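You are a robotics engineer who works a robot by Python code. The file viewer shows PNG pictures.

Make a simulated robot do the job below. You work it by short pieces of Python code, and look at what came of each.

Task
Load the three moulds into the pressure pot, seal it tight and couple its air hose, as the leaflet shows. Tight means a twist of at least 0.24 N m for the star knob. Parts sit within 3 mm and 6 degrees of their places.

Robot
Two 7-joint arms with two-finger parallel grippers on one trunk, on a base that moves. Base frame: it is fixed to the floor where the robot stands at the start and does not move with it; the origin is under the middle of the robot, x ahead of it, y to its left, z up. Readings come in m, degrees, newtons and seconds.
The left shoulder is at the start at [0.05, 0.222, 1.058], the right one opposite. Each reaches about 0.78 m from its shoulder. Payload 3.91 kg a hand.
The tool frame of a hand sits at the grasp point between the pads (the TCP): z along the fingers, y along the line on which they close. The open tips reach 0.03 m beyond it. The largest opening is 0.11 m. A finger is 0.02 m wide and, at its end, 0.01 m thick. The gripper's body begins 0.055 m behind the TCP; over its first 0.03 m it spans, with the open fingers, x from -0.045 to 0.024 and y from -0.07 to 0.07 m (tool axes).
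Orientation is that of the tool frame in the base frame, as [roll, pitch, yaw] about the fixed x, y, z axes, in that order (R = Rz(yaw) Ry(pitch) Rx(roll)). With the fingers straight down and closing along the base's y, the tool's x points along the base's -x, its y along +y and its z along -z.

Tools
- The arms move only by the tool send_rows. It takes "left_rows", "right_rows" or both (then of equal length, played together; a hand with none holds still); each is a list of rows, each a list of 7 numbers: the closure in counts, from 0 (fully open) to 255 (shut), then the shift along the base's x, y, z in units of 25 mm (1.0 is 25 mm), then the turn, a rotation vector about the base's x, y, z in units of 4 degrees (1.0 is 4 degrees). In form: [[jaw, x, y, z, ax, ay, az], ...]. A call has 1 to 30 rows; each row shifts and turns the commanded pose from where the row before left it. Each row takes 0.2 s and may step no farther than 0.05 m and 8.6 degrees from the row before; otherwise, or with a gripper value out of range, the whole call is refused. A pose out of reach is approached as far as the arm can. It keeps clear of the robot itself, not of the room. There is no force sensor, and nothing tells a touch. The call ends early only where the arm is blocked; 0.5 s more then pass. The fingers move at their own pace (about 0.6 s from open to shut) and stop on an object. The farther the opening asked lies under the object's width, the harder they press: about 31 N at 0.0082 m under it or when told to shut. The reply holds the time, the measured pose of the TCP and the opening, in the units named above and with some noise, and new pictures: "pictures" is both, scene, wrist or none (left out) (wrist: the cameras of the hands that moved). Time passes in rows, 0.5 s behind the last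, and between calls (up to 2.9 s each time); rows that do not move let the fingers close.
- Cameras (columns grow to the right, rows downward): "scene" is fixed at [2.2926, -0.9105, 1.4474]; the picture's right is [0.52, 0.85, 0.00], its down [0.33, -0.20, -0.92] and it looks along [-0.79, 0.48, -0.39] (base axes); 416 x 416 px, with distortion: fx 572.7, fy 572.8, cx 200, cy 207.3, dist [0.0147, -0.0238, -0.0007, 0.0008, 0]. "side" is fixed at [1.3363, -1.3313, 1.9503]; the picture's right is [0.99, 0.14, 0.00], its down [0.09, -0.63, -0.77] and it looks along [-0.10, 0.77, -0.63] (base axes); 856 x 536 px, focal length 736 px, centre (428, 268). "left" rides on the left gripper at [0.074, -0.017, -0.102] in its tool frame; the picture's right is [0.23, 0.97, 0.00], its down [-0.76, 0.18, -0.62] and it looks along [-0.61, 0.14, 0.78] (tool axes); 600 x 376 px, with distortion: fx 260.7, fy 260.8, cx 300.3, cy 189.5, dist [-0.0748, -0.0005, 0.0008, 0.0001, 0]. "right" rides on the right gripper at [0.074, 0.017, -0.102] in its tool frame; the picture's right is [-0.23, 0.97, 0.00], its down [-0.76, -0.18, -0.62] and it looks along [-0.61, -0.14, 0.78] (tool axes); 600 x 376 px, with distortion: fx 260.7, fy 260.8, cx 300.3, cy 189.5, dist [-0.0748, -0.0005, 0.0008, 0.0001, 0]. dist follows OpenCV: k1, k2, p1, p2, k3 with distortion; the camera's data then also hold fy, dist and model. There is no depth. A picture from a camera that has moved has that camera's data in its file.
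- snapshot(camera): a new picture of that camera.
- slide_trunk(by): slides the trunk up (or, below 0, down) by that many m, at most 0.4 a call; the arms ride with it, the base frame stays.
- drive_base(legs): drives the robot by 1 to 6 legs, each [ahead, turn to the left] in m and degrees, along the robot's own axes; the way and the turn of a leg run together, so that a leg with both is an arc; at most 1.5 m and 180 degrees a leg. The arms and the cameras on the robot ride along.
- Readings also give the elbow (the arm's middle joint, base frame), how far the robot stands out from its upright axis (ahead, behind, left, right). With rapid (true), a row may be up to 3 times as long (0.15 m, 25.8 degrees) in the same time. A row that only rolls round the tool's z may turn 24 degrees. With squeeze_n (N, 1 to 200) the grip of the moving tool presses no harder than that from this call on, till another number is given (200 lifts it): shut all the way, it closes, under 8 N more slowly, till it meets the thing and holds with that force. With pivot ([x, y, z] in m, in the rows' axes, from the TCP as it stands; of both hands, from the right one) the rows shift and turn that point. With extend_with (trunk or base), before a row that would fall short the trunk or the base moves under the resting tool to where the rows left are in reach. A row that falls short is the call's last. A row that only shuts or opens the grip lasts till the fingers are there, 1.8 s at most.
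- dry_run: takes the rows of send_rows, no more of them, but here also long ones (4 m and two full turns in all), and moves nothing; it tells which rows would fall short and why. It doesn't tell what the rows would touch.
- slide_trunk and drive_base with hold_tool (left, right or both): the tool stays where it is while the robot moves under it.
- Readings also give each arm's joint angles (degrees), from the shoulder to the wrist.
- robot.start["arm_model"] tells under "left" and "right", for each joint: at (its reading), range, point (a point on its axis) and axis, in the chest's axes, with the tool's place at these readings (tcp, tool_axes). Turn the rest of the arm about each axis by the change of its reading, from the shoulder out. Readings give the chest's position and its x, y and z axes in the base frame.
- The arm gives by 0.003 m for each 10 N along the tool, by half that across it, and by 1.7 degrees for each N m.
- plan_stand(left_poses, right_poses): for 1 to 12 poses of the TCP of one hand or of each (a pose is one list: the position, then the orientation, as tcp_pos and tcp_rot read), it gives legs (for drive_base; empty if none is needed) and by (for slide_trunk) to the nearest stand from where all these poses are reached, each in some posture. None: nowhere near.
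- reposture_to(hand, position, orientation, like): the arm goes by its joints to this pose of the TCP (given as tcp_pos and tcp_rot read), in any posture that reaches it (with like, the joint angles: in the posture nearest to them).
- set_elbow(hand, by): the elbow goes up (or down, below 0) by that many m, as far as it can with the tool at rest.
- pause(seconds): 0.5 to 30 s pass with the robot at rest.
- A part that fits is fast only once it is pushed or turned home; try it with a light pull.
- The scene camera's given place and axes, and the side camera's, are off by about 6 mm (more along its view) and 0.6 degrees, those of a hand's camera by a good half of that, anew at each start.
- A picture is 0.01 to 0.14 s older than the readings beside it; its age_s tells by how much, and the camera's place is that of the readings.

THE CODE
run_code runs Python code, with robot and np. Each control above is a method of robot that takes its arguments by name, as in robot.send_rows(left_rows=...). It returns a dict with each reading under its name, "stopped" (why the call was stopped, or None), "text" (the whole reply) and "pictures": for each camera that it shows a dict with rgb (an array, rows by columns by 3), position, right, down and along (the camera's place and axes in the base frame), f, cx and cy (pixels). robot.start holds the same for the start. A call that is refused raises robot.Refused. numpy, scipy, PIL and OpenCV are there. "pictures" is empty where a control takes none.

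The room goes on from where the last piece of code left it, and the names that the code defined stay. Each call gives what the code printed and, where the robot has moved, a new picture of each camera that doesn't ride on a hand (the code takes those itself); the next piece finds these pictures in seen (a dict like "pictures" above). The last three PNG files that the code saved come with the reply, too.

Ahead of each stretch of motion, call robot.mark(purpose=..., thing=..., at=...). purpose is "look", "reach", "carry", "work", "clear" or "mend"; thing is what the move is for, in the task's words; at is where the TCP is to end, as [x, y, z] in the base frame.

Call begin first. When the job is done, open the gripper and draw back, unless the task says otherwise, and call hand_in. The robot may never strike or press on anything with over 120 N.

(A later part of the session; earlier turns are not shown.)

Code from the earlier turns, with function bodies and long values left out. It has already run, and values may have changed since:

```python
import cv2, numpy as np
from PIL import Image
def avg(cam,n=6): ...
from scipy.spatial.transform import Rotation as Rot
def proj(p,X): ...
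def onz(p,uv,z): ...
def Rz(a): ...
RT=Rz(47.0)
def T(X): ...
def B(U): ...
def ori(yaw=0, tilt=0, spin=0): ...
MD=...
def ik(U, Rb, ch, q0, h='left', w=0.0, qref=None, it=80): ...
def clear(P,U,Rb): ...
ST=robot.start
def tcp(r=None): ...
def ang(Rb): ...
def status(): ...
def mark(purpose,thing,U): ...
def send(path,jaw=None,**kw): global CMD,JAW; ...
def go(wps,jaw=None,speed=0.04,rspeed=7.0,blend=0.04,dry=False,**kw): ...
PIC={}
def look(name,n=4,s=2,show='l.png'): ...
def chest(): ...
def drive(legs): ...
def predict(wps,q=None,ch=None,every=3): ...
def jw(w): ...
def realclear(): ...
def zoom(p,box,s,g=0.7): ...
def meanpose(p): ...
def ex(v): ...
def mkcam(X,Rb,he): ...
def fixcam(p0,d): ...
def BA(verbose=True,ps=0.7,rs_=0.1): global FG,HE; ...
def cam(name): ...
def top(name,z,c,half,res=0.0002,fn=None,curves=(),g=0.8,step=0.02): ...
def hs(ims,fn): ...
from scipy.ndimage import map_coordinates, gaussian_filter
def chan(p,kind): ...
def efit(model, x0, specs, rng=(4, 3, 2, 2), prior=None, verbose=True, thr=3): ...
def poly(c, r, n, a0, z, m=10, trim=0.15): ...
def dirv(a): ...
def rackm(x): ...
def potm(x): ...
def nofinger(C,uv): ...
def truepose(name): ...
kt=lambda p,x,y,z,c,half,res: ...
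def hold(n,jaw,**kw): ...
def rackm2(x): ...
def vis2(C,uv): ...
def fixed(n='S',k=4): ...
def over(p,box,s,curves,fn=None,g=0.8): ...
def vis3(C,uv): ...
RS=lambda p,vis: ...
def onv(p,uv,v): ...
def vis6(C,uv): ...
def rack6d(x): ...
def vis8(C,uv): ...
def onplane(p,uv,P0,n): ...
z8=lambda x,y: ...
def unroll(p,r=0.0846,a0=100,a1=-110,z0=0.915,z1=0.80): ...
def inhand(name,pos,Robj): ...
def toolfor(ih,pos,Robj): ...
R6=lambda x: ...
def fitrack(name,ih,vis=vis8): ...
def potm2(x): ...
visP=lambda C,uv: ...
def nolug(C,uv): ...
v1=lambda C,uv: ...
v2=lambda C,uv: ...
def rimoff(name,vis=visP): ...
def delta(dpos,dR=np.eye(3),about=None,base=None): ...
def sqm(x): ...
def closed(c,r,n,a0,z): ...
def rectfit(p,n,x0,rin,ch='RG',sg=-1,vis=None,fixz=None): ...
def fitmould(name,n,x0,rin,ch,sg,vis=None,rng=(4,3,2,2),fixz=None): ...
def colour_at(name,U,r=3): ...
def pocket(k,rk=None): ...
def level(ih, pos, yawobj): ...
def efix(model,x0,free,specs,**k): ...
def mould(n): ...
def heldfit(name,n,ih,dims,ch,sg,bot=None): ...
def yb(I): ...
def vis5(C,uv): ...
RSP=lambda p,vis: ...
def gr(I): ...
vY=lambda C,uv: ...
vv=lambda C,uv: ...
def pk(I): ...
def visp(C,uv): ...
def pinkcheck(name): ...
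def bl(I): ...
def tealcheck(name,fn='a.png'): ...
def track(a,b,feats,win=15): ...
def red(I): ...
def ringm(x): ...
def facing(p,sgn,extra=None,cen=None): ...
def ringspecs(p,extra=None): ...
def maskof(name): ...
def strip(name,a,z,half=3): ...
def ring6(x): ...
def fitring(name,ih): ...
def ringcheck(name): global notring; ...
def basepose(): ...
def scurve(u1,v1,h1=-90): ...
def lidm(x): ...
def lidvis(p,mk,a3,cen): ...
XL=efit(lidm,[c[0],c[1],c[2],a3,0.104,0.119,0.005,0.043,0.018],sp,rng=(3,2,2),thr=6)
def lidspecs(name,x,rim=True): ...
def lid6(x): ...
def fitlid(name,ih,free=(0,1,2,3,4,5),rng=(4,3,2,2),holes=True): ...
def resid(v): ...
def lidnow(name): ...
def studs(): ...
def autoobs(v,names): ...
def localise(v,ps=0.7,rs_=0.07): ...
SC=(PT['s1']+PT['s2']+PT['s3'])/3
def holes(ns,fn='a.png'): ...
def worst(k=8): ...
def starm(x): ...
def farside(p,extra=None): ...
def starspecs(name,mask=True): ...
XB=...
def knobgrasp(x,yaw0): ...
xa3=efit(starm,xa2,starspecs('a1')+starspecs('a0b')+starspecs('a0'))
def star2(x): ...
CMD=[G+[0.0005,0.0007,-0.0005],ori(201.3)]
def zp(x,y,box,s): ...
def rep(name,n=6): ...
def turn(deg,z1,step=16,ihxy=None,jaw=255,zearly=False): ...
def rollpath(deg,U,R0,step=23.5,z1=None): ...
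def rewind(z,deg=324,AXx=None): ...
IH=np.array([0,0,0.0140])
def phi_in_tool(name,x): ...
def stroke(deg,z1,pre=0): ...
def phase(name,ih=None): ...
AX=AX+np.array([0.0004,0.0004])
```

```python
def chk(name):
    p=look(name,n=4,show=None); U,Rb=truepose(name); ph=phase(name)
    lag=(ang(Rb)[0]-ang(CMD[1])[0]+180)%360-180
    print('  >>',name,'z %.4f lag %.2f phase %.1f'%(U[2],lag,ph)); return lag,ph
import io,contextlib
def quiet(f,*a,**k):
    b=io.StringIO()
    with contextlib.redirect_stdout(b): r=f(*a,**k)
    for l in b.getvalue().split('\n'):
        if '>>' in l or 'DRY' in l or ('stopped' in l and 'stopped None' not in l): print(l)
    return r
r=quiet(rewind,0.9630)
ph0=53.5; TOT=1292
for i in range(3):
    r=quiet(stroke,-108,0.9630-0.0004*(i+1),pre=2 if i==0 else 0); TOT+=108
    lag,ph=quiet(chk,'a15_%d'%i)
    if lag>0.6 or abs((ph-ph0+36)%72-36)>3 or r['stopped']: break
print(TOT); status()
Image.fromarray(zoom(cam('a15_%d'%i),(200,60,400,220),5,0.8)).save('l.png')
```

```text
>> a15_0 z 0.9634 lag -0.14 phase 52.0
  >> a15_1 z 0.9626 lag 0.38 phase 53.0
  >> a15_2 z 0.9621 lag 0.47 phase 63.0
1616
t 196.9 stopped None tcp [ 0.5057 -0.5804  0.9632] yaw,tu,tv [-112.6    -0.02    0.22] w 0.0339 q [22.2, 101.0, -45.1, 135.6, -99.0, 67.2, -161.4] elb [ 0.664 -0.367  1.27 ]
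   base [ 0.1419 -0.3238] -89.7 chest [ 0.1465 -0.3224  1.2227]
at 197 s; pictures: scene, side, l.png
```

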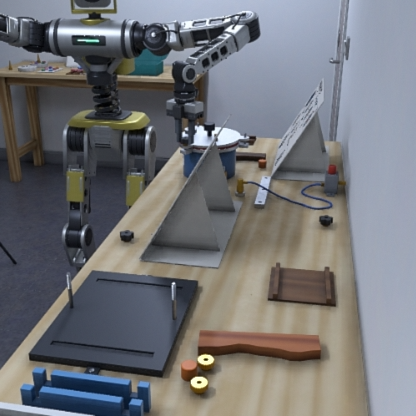

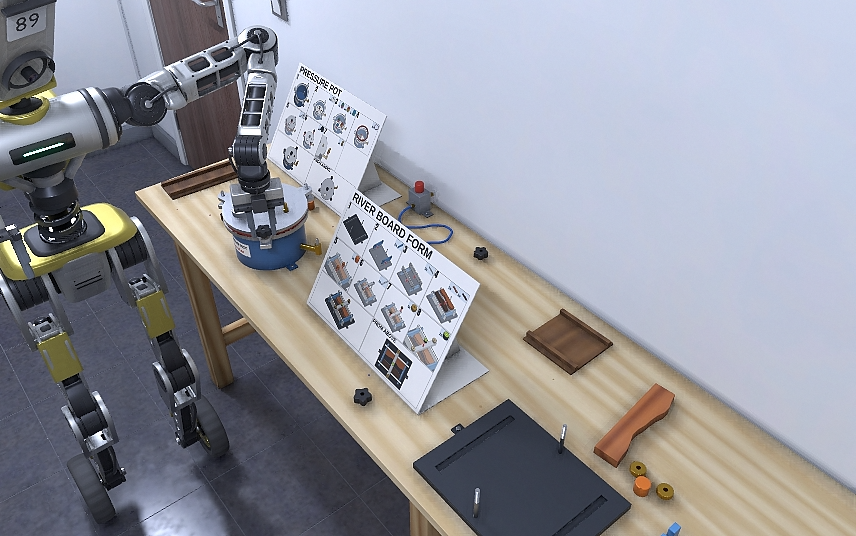

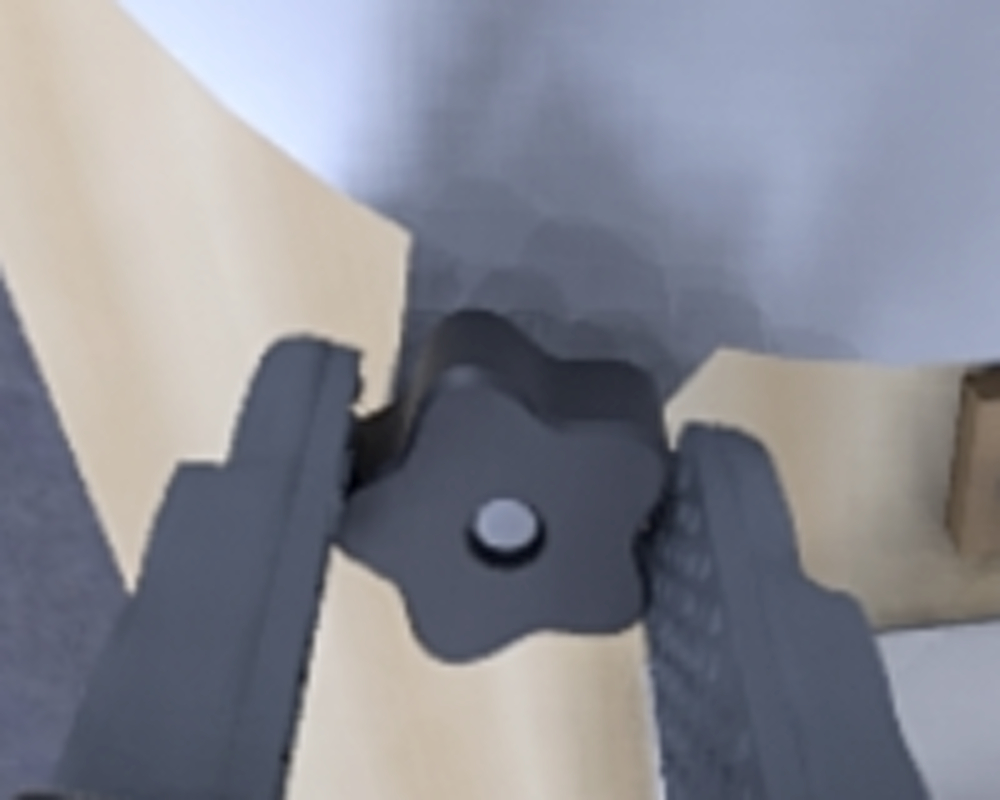

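```python
print([k for k in PIC.keys()][-40:])
S_now=avg('side',6); C_now=avg('scene',6)
PIC['Sk1']=S_now; PIC['Ck1']=C_now
a=zoom(S_now,(205,165,335,285),8,0.8); b=zoom(C_now,(165,105,275,185),9,0.8)
Image.fromarray(a).save('s.png'); Image.fromarray(b).save('c.png')
Image.fromarray(np.vstack([np.hstack([zoom(cam(n),(0,0,600,376),1,0.9) for n in pr]) for pr in (['a14','a15_2'],['a15_0','a15_1'])])).save('l.png')
```

```text
['t3', 't4', 't5', 't6', 'g0', 'g1', 'g2', 'g3', 'g4', 'g5', 'l0', 'l1', 'l2', 'l3', 'l4', 'l5', 'l6', 'l7', 'l8', 'l9', 'l10', 'a0', 'a0b', 'a1', 'a2', 'a3', 'a4', 'a5', 'a6', 'a7', 'a8', 'a9', 'a10', 'a11', 'a12', 'a13', 'a14', 'a15_0', 'a15_1', 'a15_2']
at 197 s; pictures: s.png, c.png, l.png
```

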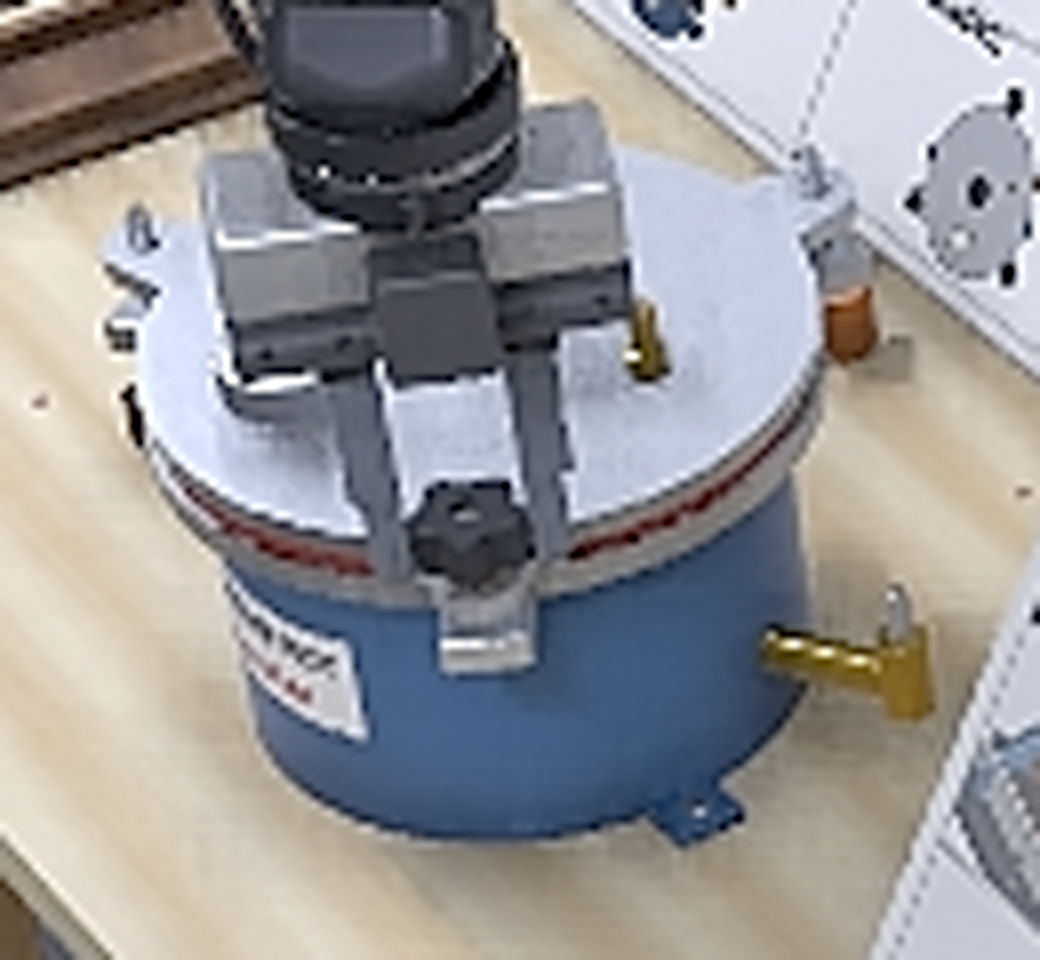

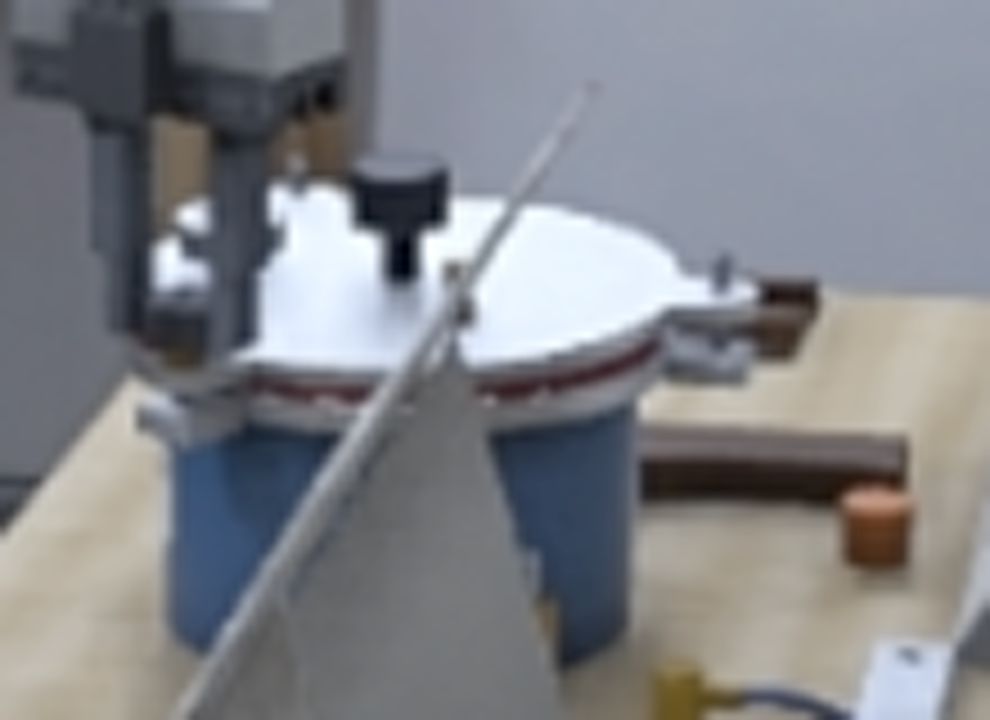

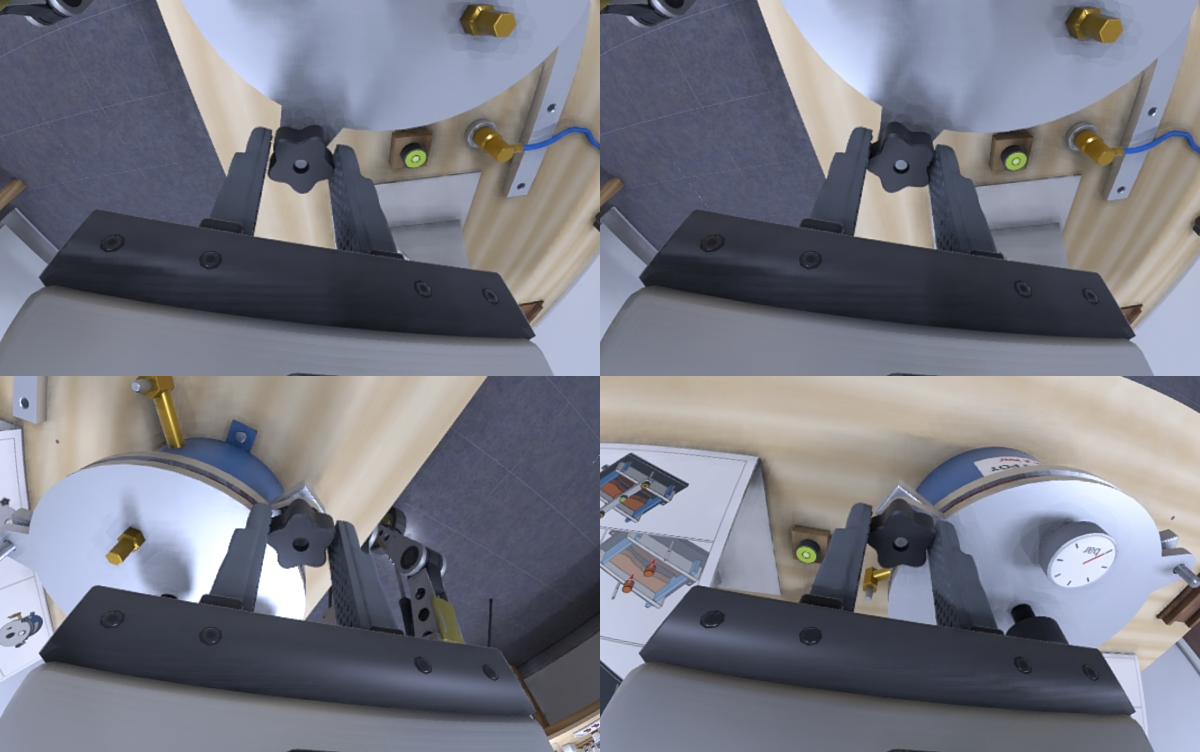

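```python
def tmatch(n0,n1,uv,hw=10,sr=14,s=6):
    a=PIC[n0]['rgb']; b=PIC[n1]['rgb']; x,y=int(uv[0]),int(uv[1])
    A=cv2.resize(np.ascontiguousarray(a[max(y-hw,0):y+hw,x-hw:x+hw]).astype(np.float32),None,fx=s,fy=s,interpolation=cv2.INTER_CUBIC)
    y0=max(y-hw-sr,0); Bm=cv2.resize(np.ascontiguousarray(b[y0:y+hw+sr,x-hw-sr:x+hw+sr]).astype(np.float32),None,fx=s,fy=s,interpolation=cv2.INTER_CUBIC)
    m=cv2.matchTemplate(Bm,A,cv2.TM_CCOEFF_NORMED); j=np.unravel_index(m.argmax(),m.shape)
    return np.array([j[1]/s-sr,j[0]/s+y0-max(y-hw,0)]),m.max()
pts={'valve':(500,24),'vbase':(470,20),'coupler':(492,145),'level':(415,158),'hole1':(552,107),'hole2':(521,186),'corner':(282,106)}
for n in ['a8','a12','a13','a15_2']:
    print(n,{k:tuple(tmatch('a14',n,v)[0].round(1)) for k,v in pts.items()}.items().__repr__().replace('np.float64',''))
p=cam('a14'); V=T(onz(p,(500,24),0.955)); print(V, proj(p,B(V+[0,0,0.003]))-proj(p,B(V)))
# rim fits, tilt about the tangent at s1
def lidt(x): # tilt deg, dz, dx, dy
    d=lidm([SC[0]+x[2],SC[1]+x[3],0.926+x[1],-120,*XL[4:]]); piv=np.r_[np.array(SC[:2])+0.099*dirv(-120),0.92]
    R=Rot.from_rotvec(np.radians(x[0])*np.r_[dirv(-30),0]).as_matrix(); return {k:(c-piv)@R.T+piv for k,c in d.items()}
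print(lidt([1,0,0,0])['h1'].mean(0))
ims=[]
for n in ['a11','a15_0','a15_1']:
    ims.append(over(cam(n),(0,60,600,260),2,[lidt([0,0,0,0])[k] for k in ('o','h1','h2','k')]))
Image.fromarray(np.vstack(ims)).save('l.png')
```

```text
a8 dict_items([('valve', ((-7.3), (1.0))), ('vbase', ((-6.0), (1.3))), ('coupler', ((-2.3), (-0.3))), ('level', ((-1.3), (-0.5))), ('hole1', ((-2.7), (-0.2))), ('hole2', ((-1.8), (-0.7))), ('corner', ((0.0), (-0.7)))])
a12 dict_items([('valve', ((-2.7), (-0.5))), ('vbase', ((-2.0), (-0.3))), ('coupler', ((-0.5), (-0.7))), ('level', ((-0.2), (-0.7))), ('hole1', ((-0.5), (-0.7))), ('hole2', ((-0.2), (-0.7))), ('corner', ((0.2), (-1.0)))])
a13 dict_items([('valve', ((-0.3), (-3.5))), ('vbase', ((-0.2), (-3.2))), ('coupler', ((0.5), (-1.7))), ('level', ((0.5), (-1.5))), ('hole1', ((0.7), (-1.8))), ('hole2', ((0.7), (-1.5))), ('corner', ((0.5), (-2.5)))])
a15_2 dict_items([('valve', ((6.0), (6.2))), ('vbase', ((6.0), (3.3))), ('coupler', ((0.8), (3.0))), ('level', ((0.3), (2.3))), ('hole1', ((1.0), (3.3))), ('hole2', ((0.2), (3.3))), ('corner', ((0.2), (0.8)))])
[ 0.5898 -0.5258  0.955 ] [[4.8841 1.1447]]
[ 0.6842 -0.4774  0.9288]
at 197 s; pictures: l.png
```

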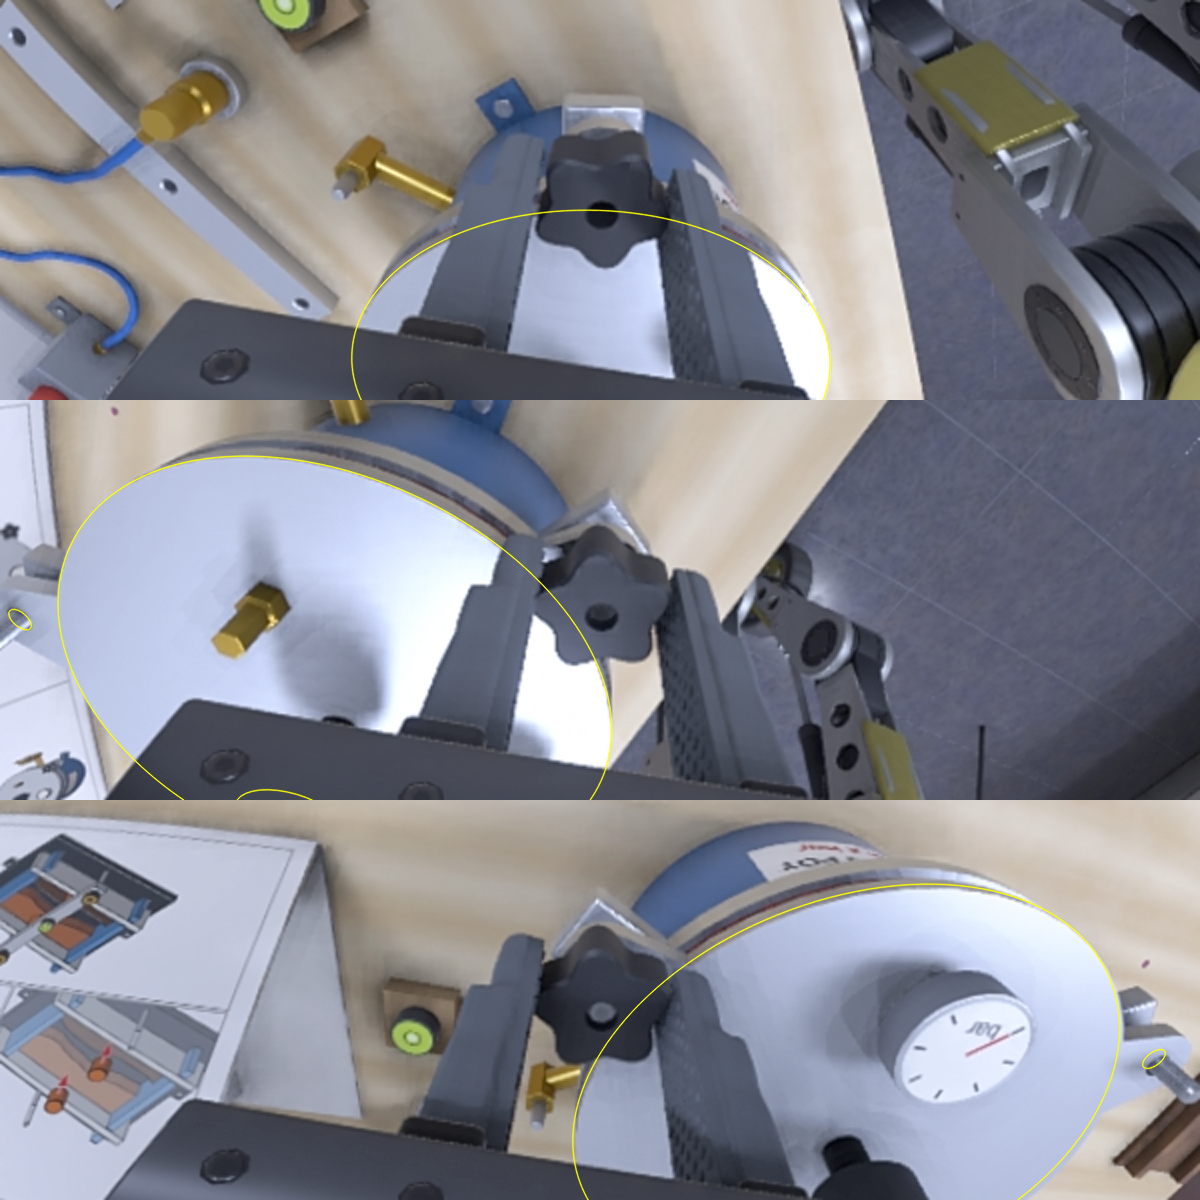

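```python
def slow(deg,n):
    U=CMD[0].copy(); R0=CMD[1].copy()
    return send([(U,RT@Rz(deg*(i+1)/n)@RT.T@R0) for i in range(n)],255)
r=slow(-8,3)
lag,ph=chk('a16')
print(tmatch('a15_2','a16',(300,165),hw=22,sr=4))
def rotmatch(n0,n1,ih=None):
    # turn of the knob relative to the tool between two pictures, from its rectified top face
    out=[]
    for n in (n0,n1):
        p=cam(n); U,Rb=truepose(n); Rt=RT.T@Rb; c=U+Rt@(IH if ih is None else ih)
        x=efix(starm,np.r_[c,0,0.0153,0.0023,0.004],[0,1],[(p,'h','gray',1,None)],verbose=False); yaw=ang(Rb)[0]
        a=np.radians(np.arange(0,360,0.25)+yaw); rr=np.linspace(0.012,0.0175,12)
        P=np.stack([x[0]+rr[:,None]*np.cos(a),x[1]+rr[:,None]*np.sin(a),np.full((12,len(a)),x[2])],-1).reshape(-1,3)
        uv=proj(p,B(P)); I=p['rgb'].astype(float).mean(2); v=map_coordinates(I,[uv[:,1],uv[:,0]],order=1).reshape(12,-1)
        ref=np.median(v[0]); out.append(np.minimum(np.abs(v-ref),12))
    sh=np.arange(-144,145); sc=[np.abs(np.roll(out[0],s,1)-out[1]).mean() for s in sh]
    return sh[int(np.argmin(sc))]*0.25
print(rotmatch('a15_2','a16'),rotmatch('a15_1','a15_2'),rotmatch('a15_0','a15_1'))
Image.fromarray(np.hstack([zoom(cam(n),(250,100,350,210),6,0.7) for n in ('a15_2','a16')])).save('l.png')
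```

```text
t 197.7 stopped None tcp [ 0.5059 -0.5802  0.9632] yaw,tu,tv [-119.9     0.05    0.09] w 0.0333 q [21.9, 101.0, -44.8, 135.6, -99.0, 67.1, -168.8] elb [ 0.663 -0.369  1.268]
   base [ 0.1419 -0.3237] -89.7 chest [ 0.1465 -0.3222  1.2227]
   err mm [ 1.3 -1.2  1.4] rot [ 0.09 -0.05  1.1 ]
    ["left joints allow a turn about the tool's z of: [0.0, -340.0]"]
   cam-derived tcp [ 0.5056 -0.5814  0.9617] [-119.75    0.13    0.15]
  >> a16 z 0.9624 lag 1.18 phase 70.5
(array([0.    , 0.1667]), np.float32(0.8780513))
7.0 11.0 1.25
at 198 s; pictures: scene, side, l.png
```

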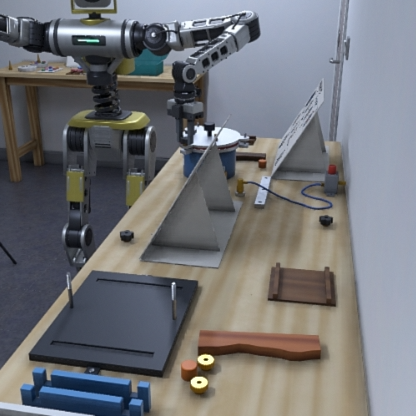

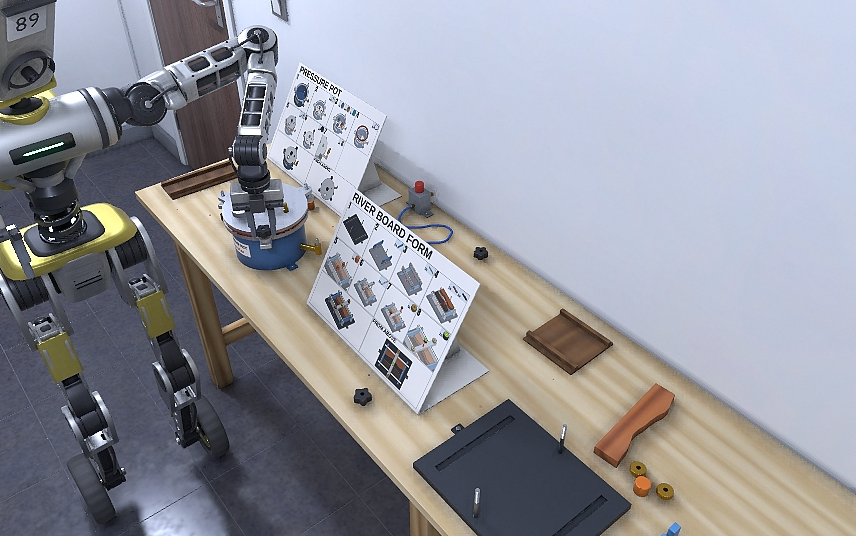

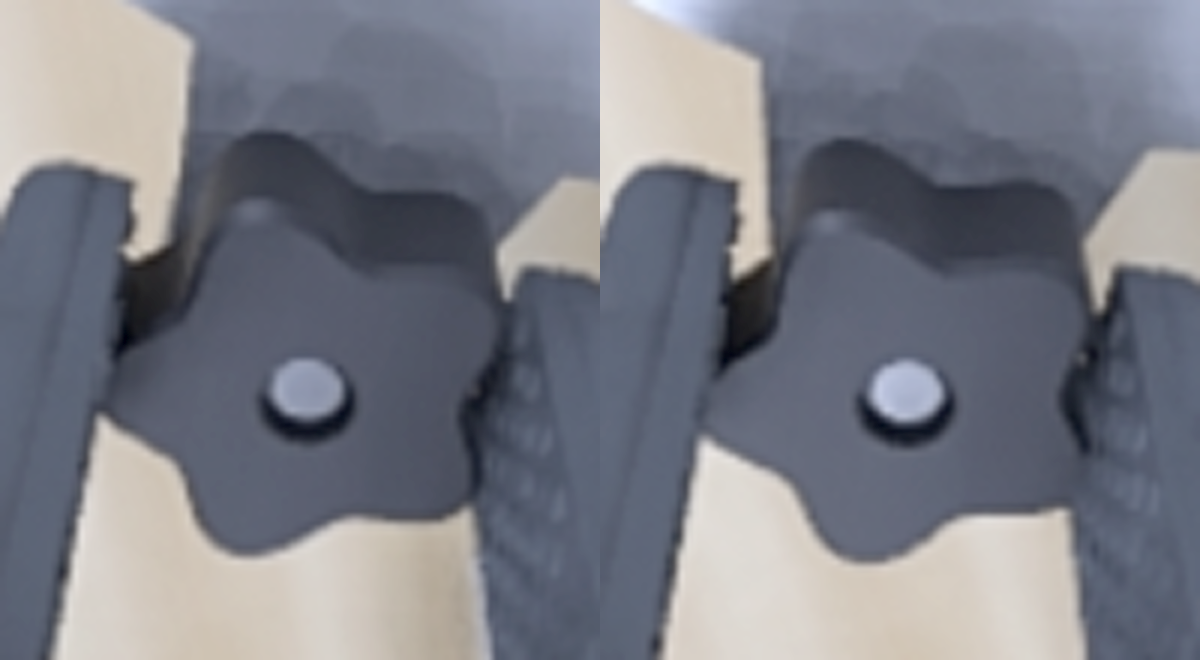

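```python
print(chest())
```

```text
(array([ 0.1465, -0.3222,  1.2227]), array([[ 0.0022,  1.    ,  0.    ],
       [-1.    ,  0.0022,  0.    ],
       [ 0.    ,  0.0001,  1.    ]]))
at 198 s; pictures: none, as the robot has not moved
```

```python
RC=chest()[1]
def fam(U,Rb,ch,n=40,seed=0):
    rs=np.random.RandomState(seed); out=[]; rng=MD['left']['rng']
    for i in range(n):
        q0=np.array([30,80,-50,110,-100,75,0])+rs.randn(7)*[45,35,40,20,30,15,60]; q0=np.clip(q0,rng[:,0]+3,rng[:,1]-3)
        q,err,P=ik(U,Rb,ch,q0,it=60)
        if err<5e-4 and q[5]>0: out.append((q,P,np.minimum(q-rng[:,0],rng[:,1]-q)[:6].min()))
    return sorted(out,key=lambda t:t[1][3][2])
def show(U,Rb,ch,k=4):
    f=fam(U,Rb,ch)
    if not f: print('  none'); return
    for i in np.unique(np.linspace(0,len(f)-1,k).astype(int)):
        q,P,m=f[i]; print('  ',q.round(0),'elb',P[3].round(3),'marg %.0f'%m,{k:float(min(v)) for k,v in clear(P,np.array(U),Rb).items()})
for v in (-0.50,-0.54,-0.60):
    ch=(np.array([0.16,v,1.223]),RC); print('v',v)
    print(' B'); show([0.4534,-1.039,0.839],ori(200),ch,2)
    print(' s3 hover'); show([0.6836,-0.4776,1.02],ori(180),ch,3)
    print(' s3'); show([0.6836,-0.4776,0.963],ori(180),ch,3)
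```

```text
v -0.5
 B
   [  40.   15.  -11.   58. -161.   97.  111.] elb [ 0.454 -0.751  1.015] marg 3 {'e1': 0.399, 'e2': 0.028, 'wall': 0.463, 'pot': 0.122}
   [  77.   35. -108.   58.  -86.   63.  134.] elb [ 0.538 -0.795  1.159] marg 39 {'e1': 0.421, 'e2': 0.028, 'wall': 0.424, 'pot': 0.208}
 s3 hover
   [ -32.  141. -101.  124.   64.   44.  -67.] elb [ 0.586 -0.662  1.41 ] marg 6 {'e1': 0.14, 'e2': 0.173, 'wall': 0.233, 'pot': 0.12}
   [ -13.  144. -104.  124.   43.   31.  -51.] elb [ 0.572 -0.595  1.449] marg 3 {'e1': 0.14, 'e2': 0.173, 'wall': 0.233, 'pot': 0.12}
   [ -10.  145. -105.  124.   38.   29.  -47.] elb [ 0.569 -0.583  1.453] marg 2 {'e1': 0.14, 'e2': 0.173, 'wall': 0.233, 'pot': 0.12}
 s3
   [ -53.   12.   87.  122. -119.  113.   39.] elb [ 0.464 -0.32   1.051] marg 2 {'e1': 0.112, 'e2': 0.172, 'wall': 0.233, 'pot': 0.064}
   [  34.  145. -111.  122.  -58.   25.   37.] elb [ 0.57  -0.413  1.41 ] marg 2 {'e1': 0.112, 'e2': 0.172, 'wall': 0.233, 'pot': 0.064}
   [   9.  138. -107.  122.   10.   15.  -22.] elb [ 0.597 -0.51   1.426] marg 9 {'e1': 0.112, 'e2': 0.172, 'wall': 0.233, 'pot': 0.064}
v -0.54
 B
   [  31.   16.   -9.   73. -161.  102.  113.] elb [ 0.463 -0.753  0.987] marg 3 {'e1': 0.383, 'e2': 0.028, 'wall': 0.463, 'pot': 0.115}
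   [  75.   43. -103.   73.  -94.   64.  142.] elb [ 0.573 -0.809  1.157] marg 44 {'e1': 0.405, 'e2': 0.028, 'wall': 0.389, 'pot': 0.215}
 s3 hover
   [127.  49.  78. 121.  78.  64. -80.] elb [ 0.621 -0.731  1.333] marg 23 {'e1': 0.14, 'e2': 0.173, 'wall': 0.233, 'pot': 0.12}
   [  -2.  144. -114.  121.   32.   29.  -49.] elb [ 0.572 -0.587  1.453] marg 3 {'e1': 0.14, 'e2': 0.173, 'wall': 0.233, 'pot': 0.12}
   [   2.  145. -114.  121.   26.   28.  -43.] elb [ 0.568 -0.575  1.456] marg 2 {'e1': 0.14, 'e2': 0.173, 'wall': 0.233, 'pot': 0.12}
 s3
   [ -54.    8.   92.  120. -120.  113.   31.] elb [ 0.444 -0.354  1.05 ] marg 2 {'e1': 0.112, 'e2': 0.172, 'wall': 0.233, 'pot': 0.064}
   [  30.  144. -118.  120.  -38.   20.   13.] elb [ 0.57  -0.464  1.418] marg 3 {'e1': 0.112, 'e2': 0.172, 'wall': 0.233, 'pot': 0.064}
   [  14.  138. -117.  120.   14.   17.  -33.] elb [ 0.595 -0.529  1.423] marg 9 {'e1': 0.112, 'e2': 0.172, 'wall': 0.233, 'pot': 0.064}
v -0.6
 B
   [  19.   17.   -5.   90. -161.  108.  115.] elb [ 0.47  -0.759  0.96 ] marg 3 {'e1': 0.371, 'e2': 0.028, 'wall': 0.463, 'pot': 0.117}
   [  80.   51. -113.   90.  -98.   59.  152.] elb [ 0.604 -0.844  1.18 ] marg 34 {'e1': 0.417, 'e2': 0.028, 'wall': 0.358, 'pot': 0.241}
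 s3 hover
   [ 74.  62. 102. 115.  96.  95. -88.] elb [ 0.655 -0.764  1.185] marg 20 {'e1': 0.14, 'e2': 0.069, 'wall': 0.233, 'pot': 0.12}
   [  10.  144. -126.  115.   24.   31.  -50.] elb [ 0.572 -0.598  1.448] marg 3 {'e1': 0.14, 'e2': 0.173, 'wall': 0.233, 'pot': 0.12}
   [  12.  145. -126.  115.   19.   30.  -46.] elb [ 0.566 -0.588  1.45 ] marg 2 {'e1': 0.14, 'e2': 0.173, 'wall': 0.233, 'pot': 0.12}
 s3
   [ -56.    4.   98.  114. -119.  111.   19.] elb [ 0.421 -0.404  1.058] marg 4 {'e1': 0.112, 'e2': 0.172, 'wall': 0.233, 'pot': 0.064}
   [  32.  145. -129.  114.  -17.   21.  -15.] elb [ 0.567 -0.515  1.415] marg 2 {'e1': 0.112, 'e2': 0.172, 'wall': 0.233, 'pot': 0.064}
   [  27.  141. -129.  114.    0.   20.  -30.] elb [ 0.58  -0.537  1.416] marg 6 {'e1': 0.112, 'e2': 0.172, 'wall': 0.233, 'pot': 0.064}
at 198 s; pictures: none, as the robot has not moved
```

```python
U0=CMD[0].copy(); y0=ang(CMD[1])[0]; print(U0,y0)
wps=[(np.r_[U0[:2],1.005],ori(y0)),([0.48,-0.70,1.0],ori(-62)),([0.4525,-0.835,0.945],ori(6))]
q=predict(wps,every=3)
mark('clear','star knob',[0.505,-0.579,1.005])
r=hold(2,jw(0.054))
mark('reach','star knob',[0.4534,-1.039,0.838])
r=go(wps,jaw=jw(0.054),rspeed=8.0)
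realclear()
```

```text
[ 0.5046 -0.5789  0.9618] -120.99999999999996
[ 0.501 -0.598  1.004] [   3.  110.  -20.  135.  -87.   65. -162.] err 0.0000 elbow [ 0.652 -0.385  1.317] {'e1': 0.307, 'e2': 0.11, 'wall': 0.311, 'pot': 0.104}
[ 0.492 -0.64   1.002] [ -25.  105.   11.  127.  -88.   71. -140.] err 0.0001 elbow [ 0.656 -0.422  1.287] {'e1': 0.294, 'e2': 0.091, 'wall': 0.306, 'pot': 0.109}
[ 0.484 -0.683  1.001] [ -38.  117.   20.  119.  -80.   62. -121.] err 0.0000 elbow [ 0.632 -0.472  1.321] {'e1': 0.334, 'e2': 0.083, 'wall': 0.33, 'pot': 0.117}
[ 0.475 -0.724  0.99 ] [ -47.  126.   25.  110.  -74.   57. -103.] err 0.0000 elbow [ 0.606 -0.516  1.331] {'e1': 0.36, 'e2': 0.082, 'wall': 0.356, 'pot': 0.115}
[ 0.467 -0.765  0.973] [-56. 133.  28.  99. -68.  54. -86.] err 0.0000 elbow [ 0.579 -0.556  1.327] {'e1': 0.378, 'e2': 0.089, 'wall': 0.383, 'pot': 0.13}
[ 0.458 -0.806  0.957] [-63. 141.  30.  88. -62.  52. -71.] err 0.0000 elbow [ 0.55  -0.59   1.315] {'e1': 0.401, 'e2': 0.104, 'wall': 0.412, 'pot': 0.162}
[ 0.452 -0.835  0.945] [-63. 141.  30.  87. -61.  48. -58.] err 0.0241 elbow [ 0.55  -0.59   1.314] {'e1': 0.401, 'e2': 0.106, 'wall': 0.412, 'pot': 0.178}
t 198.4 stopped None tcp [ 0.5059 -0.5802  0.9632] yaw,tu,tv [-120.8    -0.03    0.14] w 0.054 q [21.9, 101.0, -44.8, 135.6, -99.0, 67.2, -169.8] elb [ 0.663 -0.369  1.268]
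   base [ 0.1419 -0.3238] -89.7 chest [ 0.1467 -0.3222  1.2227]
   err mm [ 1.3 -1.3  1.4] rot [0.14 0.03 0.2 ]
    ["left joints allow a turn about the tool's z of: [0.0, -340.0]"]
t 202.6 stopped None tcp [ 0.4544 -0.8357  0.9441] yaw,tu,tv [ 6.   -0.23  0.28] w 0.054 q [50.7, 38.9, -41.4, 77.9, -123.9, 102.2, -61.6] elb [ 0.546 -0.566  1.086]
   base [ 0.1419 -0.3238] -89.7 chest [ 0.1471 -0.3225  1.2251]
   err mm [ 1.9 -0.7 -0.9] rot [ 0.28  0.23 -0.  ]
    ["left joints allow a turn about the tool's z of: [110.0, -250.0]"]
fk err [-0.3  0.6 -0.6] {'e1': (0.289, 0.421), 'e2': (0.108, 0.104), 'wall': (0.416, 0.505), 'pot': (0.092, 0.178)}
at 203 s; pictures: scene, side
```

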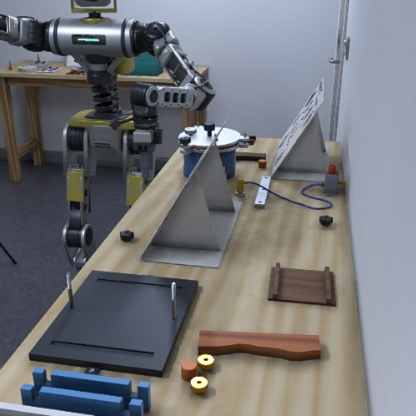

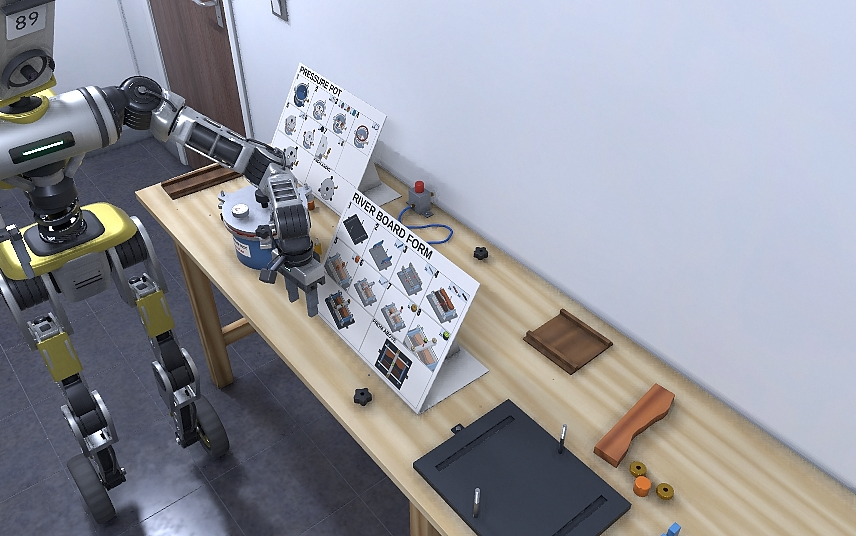

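```python
OFF=CMD[0]-tcp()[0]
r=drive([[0.205,0]])
realclear()
p=look('b0',show=None)
xb=np.array(XB,float); xb[2]=0.8234; xb[4:]=xa3[4:]
im0=over(cam('b0'),(0,0,600,376),2,list(starm(xb).values()),fn='l.png')
```

```text
t 204.5 stopped None tcp [ 0.4545 -1.0362  0.9431] yaw,tu,tv [ 5.9  0.  -0. ] w 0.054 q [50.5, 39.0, -41.4, 78.5, -123.9, 102.1, -61.5] elb [ 0.548 -0.765  1.084]
   base [ 0.1477 -0.5268] -90.0 chest [ 0.1468 -0.5244  1.2263]
fk err [-1.5  0.5  1.5] {'e1': (0.37, 0.562), 'e2': (0.061, 0.104), 'wall': (0.415, 0.506), 'pot': (0.163, 0.374)}
   cam-derived tcp [ 0.4538 -1.0366  0.9438] [ 6.06 -0.    0.15]
at 205 s; pictures: scene, side, l.png
```

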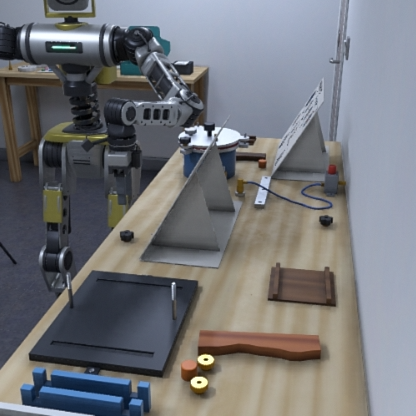

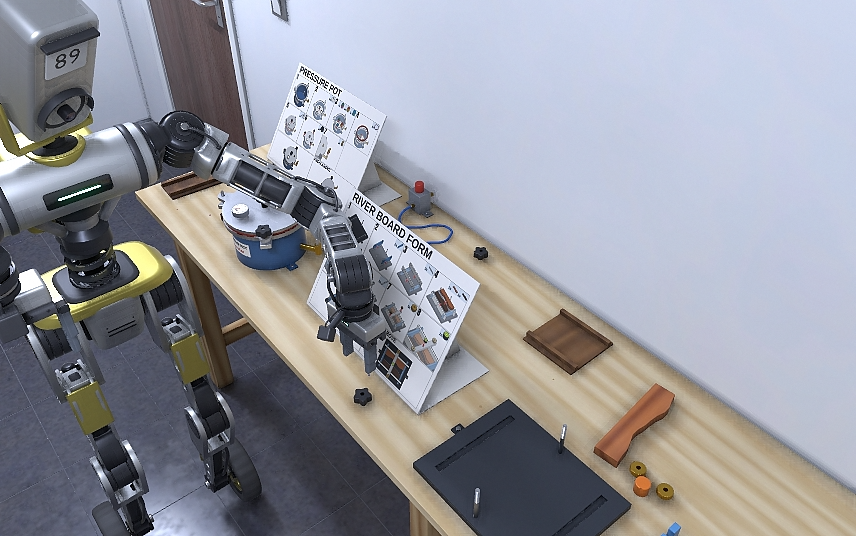

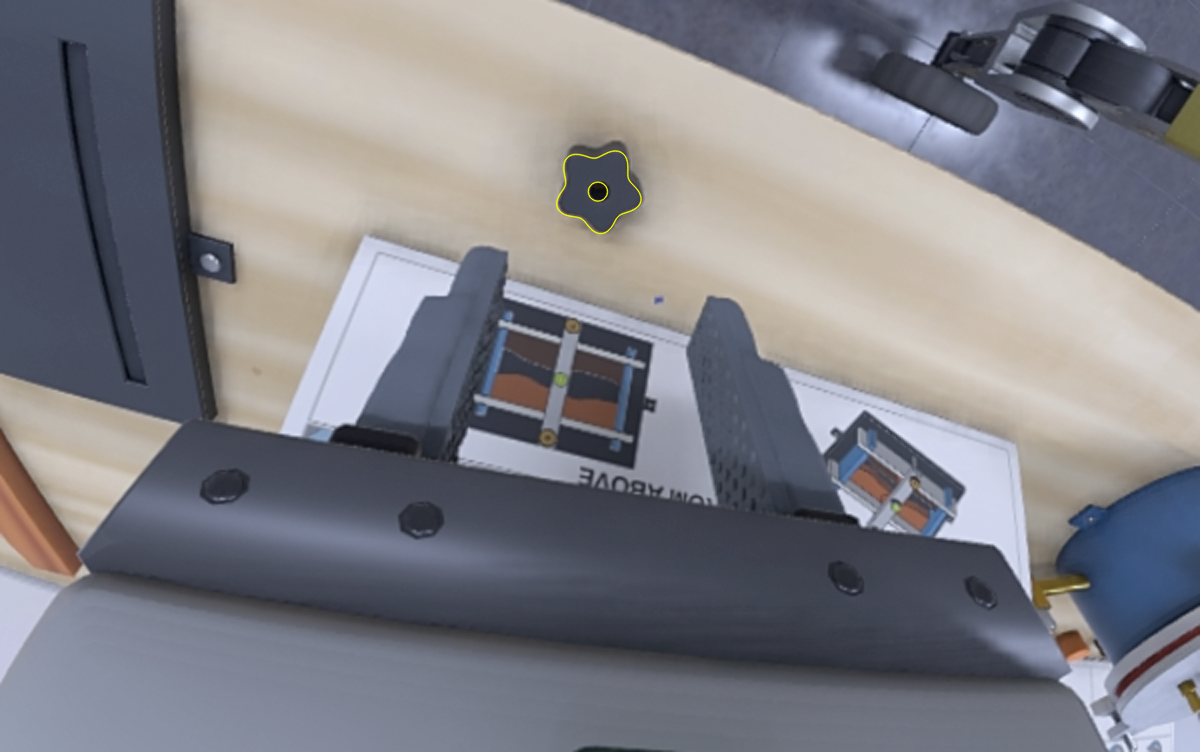

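```python
xb=efix(starm,xb,[0,1,3],starspecs('b0'))
CMD=[truepose('b0')[0],ori(ang(truepose('b0')[1])[0])]
yawB=6+((xb[3]-18-6+18)%36-18); G=np.r_[xb[:2],0.8380]; print(G,yawB)
r=go([(G+[0,0,0.04],ori(yawB)),(G,ori(yawB))],jaw=jw(0.048),speed=0.028)
p=look('b1',show=None)
xb1=efix(starm,xb,[0,1,3],starspecs('b1'))
U,Rb=truepose('b1'); Rt=RT.T@Rb
print('in tool',(Rt.T@(xb1[:3]-U)*1000).round(1),U,ang(Rb)); realclear()
im=over(cam('b1'),(200,80,410,250),5,list(star2(xb1).values()),fn='l.png',g=0.6)
```

```text
fit [ 0.453  -1.0384 25.2738] n [45, 21] med 0.12
[ 0.453  -1.0384  0.838 ] 7.273819437418318
t 206.1 stopped None tcp [ 0.451  -1.0376  0.8381] yaw,tu,tv [ 7.   -0.02  0.2 ] w 0.0479 q [44.6, 34.7, -46.0, 66.8, -128.0, 87.2, -64.6] elb [ 0.529 -0.761  1.052]
   base [ 0.1477 -0.5273] -90.0 chest [ 0.1467 -0.5246  1.2263]
   err mm [-2.   0.8  0.1] rot [ 0.2   0.02 -0.27]
    ["left joints allow a turn about the tool's z of: [110.0, -250.0]"]
   cam-derived tcp [ 0.4521 -1.0391  0.8373] [ 7.1  -0.02  0.3 ]
fit [ 0.4513 -1.0392 25.1434] n [42, 21] med 0.12
in tool [ 0.4 -0.9 14.3] [ 0.4515 -1.0384  0.8377] (np.float64(7.048044776672194), np.float64(-0.02527386289422746), np.float64(0.25065214608110187))
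fk err [ 0.5 -0.1  1.2] {'e1': (0.368, 0.539), 'e2': (0.063, 0.055), 'wall': (0.435, 0.508), 'pot': (0.143, 0.373)}
at 206 s; pictures: scene, side, l.png
```

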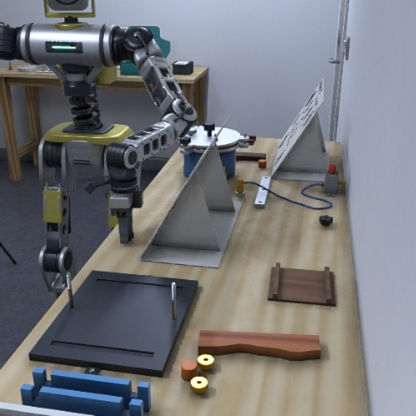

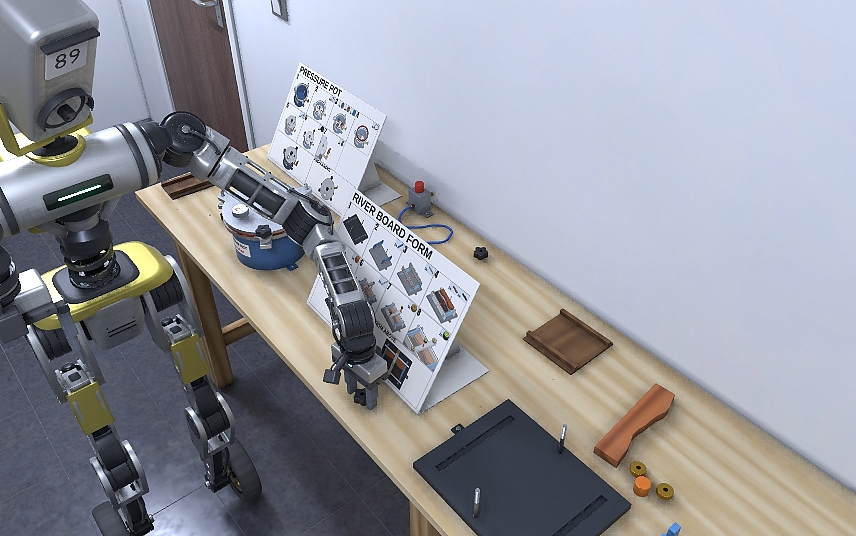

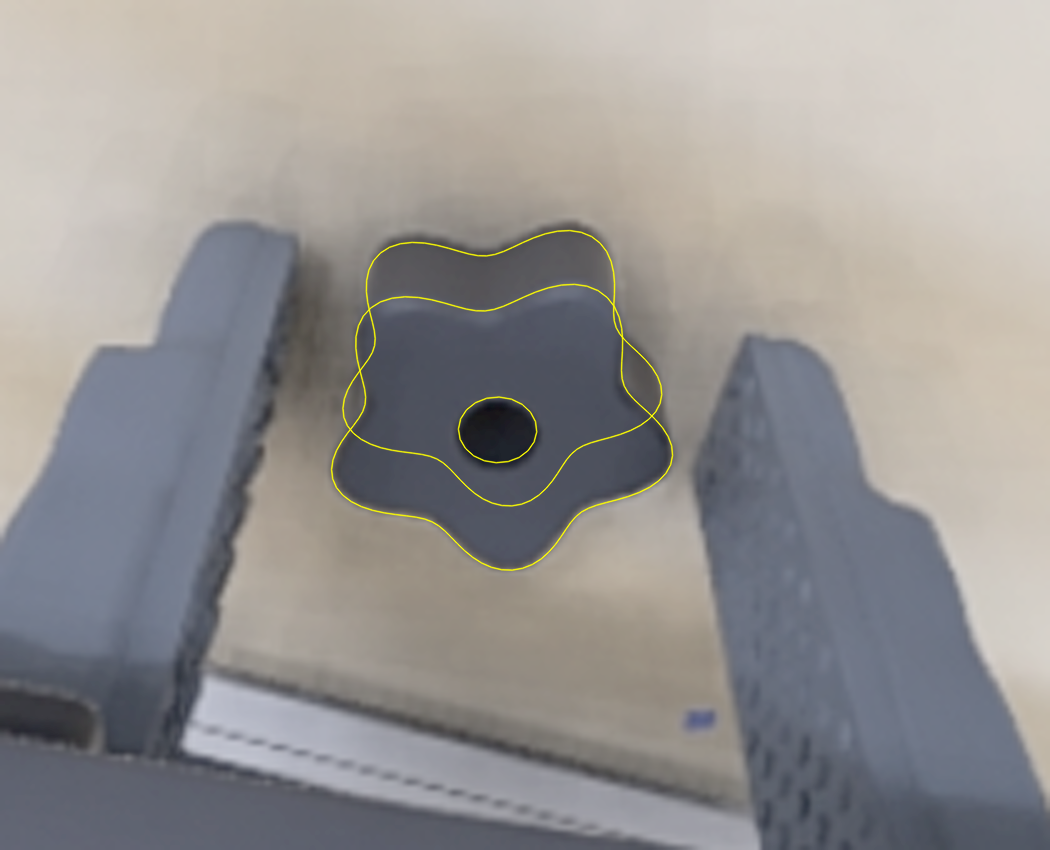

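```python
r=hold(3,255)
p=look('b2',show=None); U,Rb=truepose('b2'); IH=np.array([0,0,U[2]-0.8234])
x=rep('b2')
if 0.032<ST['left_grip_width']<0.036:
    mark('carry','star knob',[0.5056,-0.374,0.97])
    r=go([(np.r_[G[:2],0.90],ori(yawB)),([0.465,-0.93,1.0],ori(100)),([0.5056,-0.784,1.035],ori(208))],jaw=255,rspeed=8.2,blend=0.05)
    realclear()
```

```text
t 207.1 stopped None tcp [ 0.4527 -1.038   0.8387] yaw,tu,tv [ 7.   -0.02  0.2 ] w 0.0343 q [44.6, 34.8, -46.0, 67.0, -127.9, 87.3, -64.5] elb [ 0.529 -0.761  1.052]
   base [ 0.1477 -0.5273] -90.0 chest [ 0.1467 -0.5246  1.2263]
   err mm [-0.2  0.4  0.7] rot [ 0.2   0.02 -0.27]
    ["left joints allow a turn about the tool's z of: [110.0, -250.0]"]
   cam-derived tcp [ 0.4524 -1.0379  0.8369] [ 7.12 -0.06  0.25]
   cam-derived tcp [ 0.4524 -1.0379  0.8369] [ 7.12 -0.06  0.25]
  true [ 0.4526 -1.0379  0.8378] [ 7.06 -0.04  0.23] cmd [ 0.453  -1.0384  0.838 ] 7.27 hole in tool [-0.78  0.04 14.42]
t 213.1 stopped None tcp [ 0.5068 -0.783   1.0353] yaw,tu,tv [-152.1    -0.18   -0.09] w 0.0343 q [31.3, 106.6, -38.9, 137.4, -84.9, 75.1, 154.8] elb [ 0.657 -0.548  1.298]
   base [ 0.1477 -0.5273] -90.0 chest [ 0.1478 -0.5253  1.2266]
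   err mm [1.2 1.  0.3] rot [-0.09  0.18 -0.1 ]
    ["left joints allow a turn about the tool's z of: [320.0, -10.0]"]
fk err [-0.3 -1.2  0.3] {'e1': (0.3, 0.377), 'e2': (0.12, 0.079), 'wall': (0.303, 0.412), 'pot': (0.217, 0.182)}
at 213 s; pictures: scene, side
```

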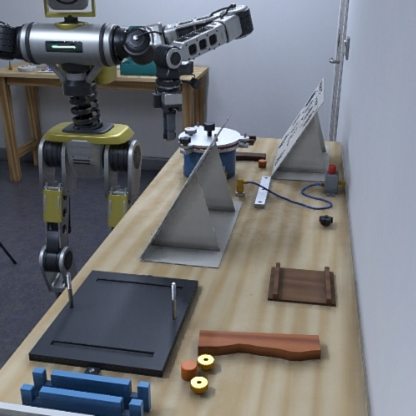

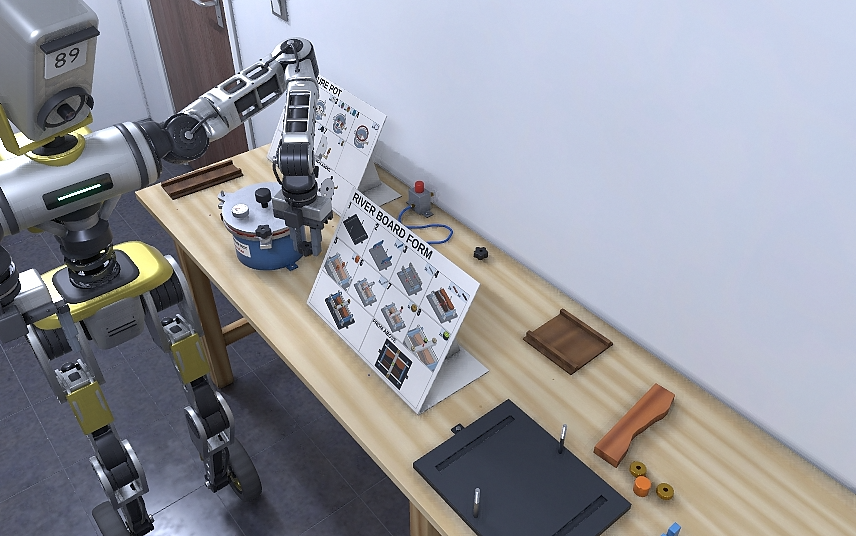

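```python
r=drive([[-0.409,0]])
realclear()
p=look('b3',n=6,show='l.png')
```

```text
t 215.8 stopped None tcp [ 0.5054 -0.3694  1.0365] yaw,tu,tv [-152.2    -0.18   -0.09] w 0.0343 q [31.2, 106.5, -38.8, 137.4, -84.9, 75.2, 154.7] elb [ 0.656 -0.135  1.296]
   base [ 0.1447 -0.1122] -89.8 chest [ 0.1451 -0.1111  1.2262]
fk err [-1.9 -0.4 -1.6] {'e1': (0.299, 0.305), 'e2': (0.34, 0.31), 'wall': (0.306, 0.413), 'pot': (0.138, 0.142)}
   cam-derived tcp [ 0.5053 -0.3695  1.0353] [-152.09   -0.11   -0.12]
at 216 s; pictures: scene, side, l.png
```

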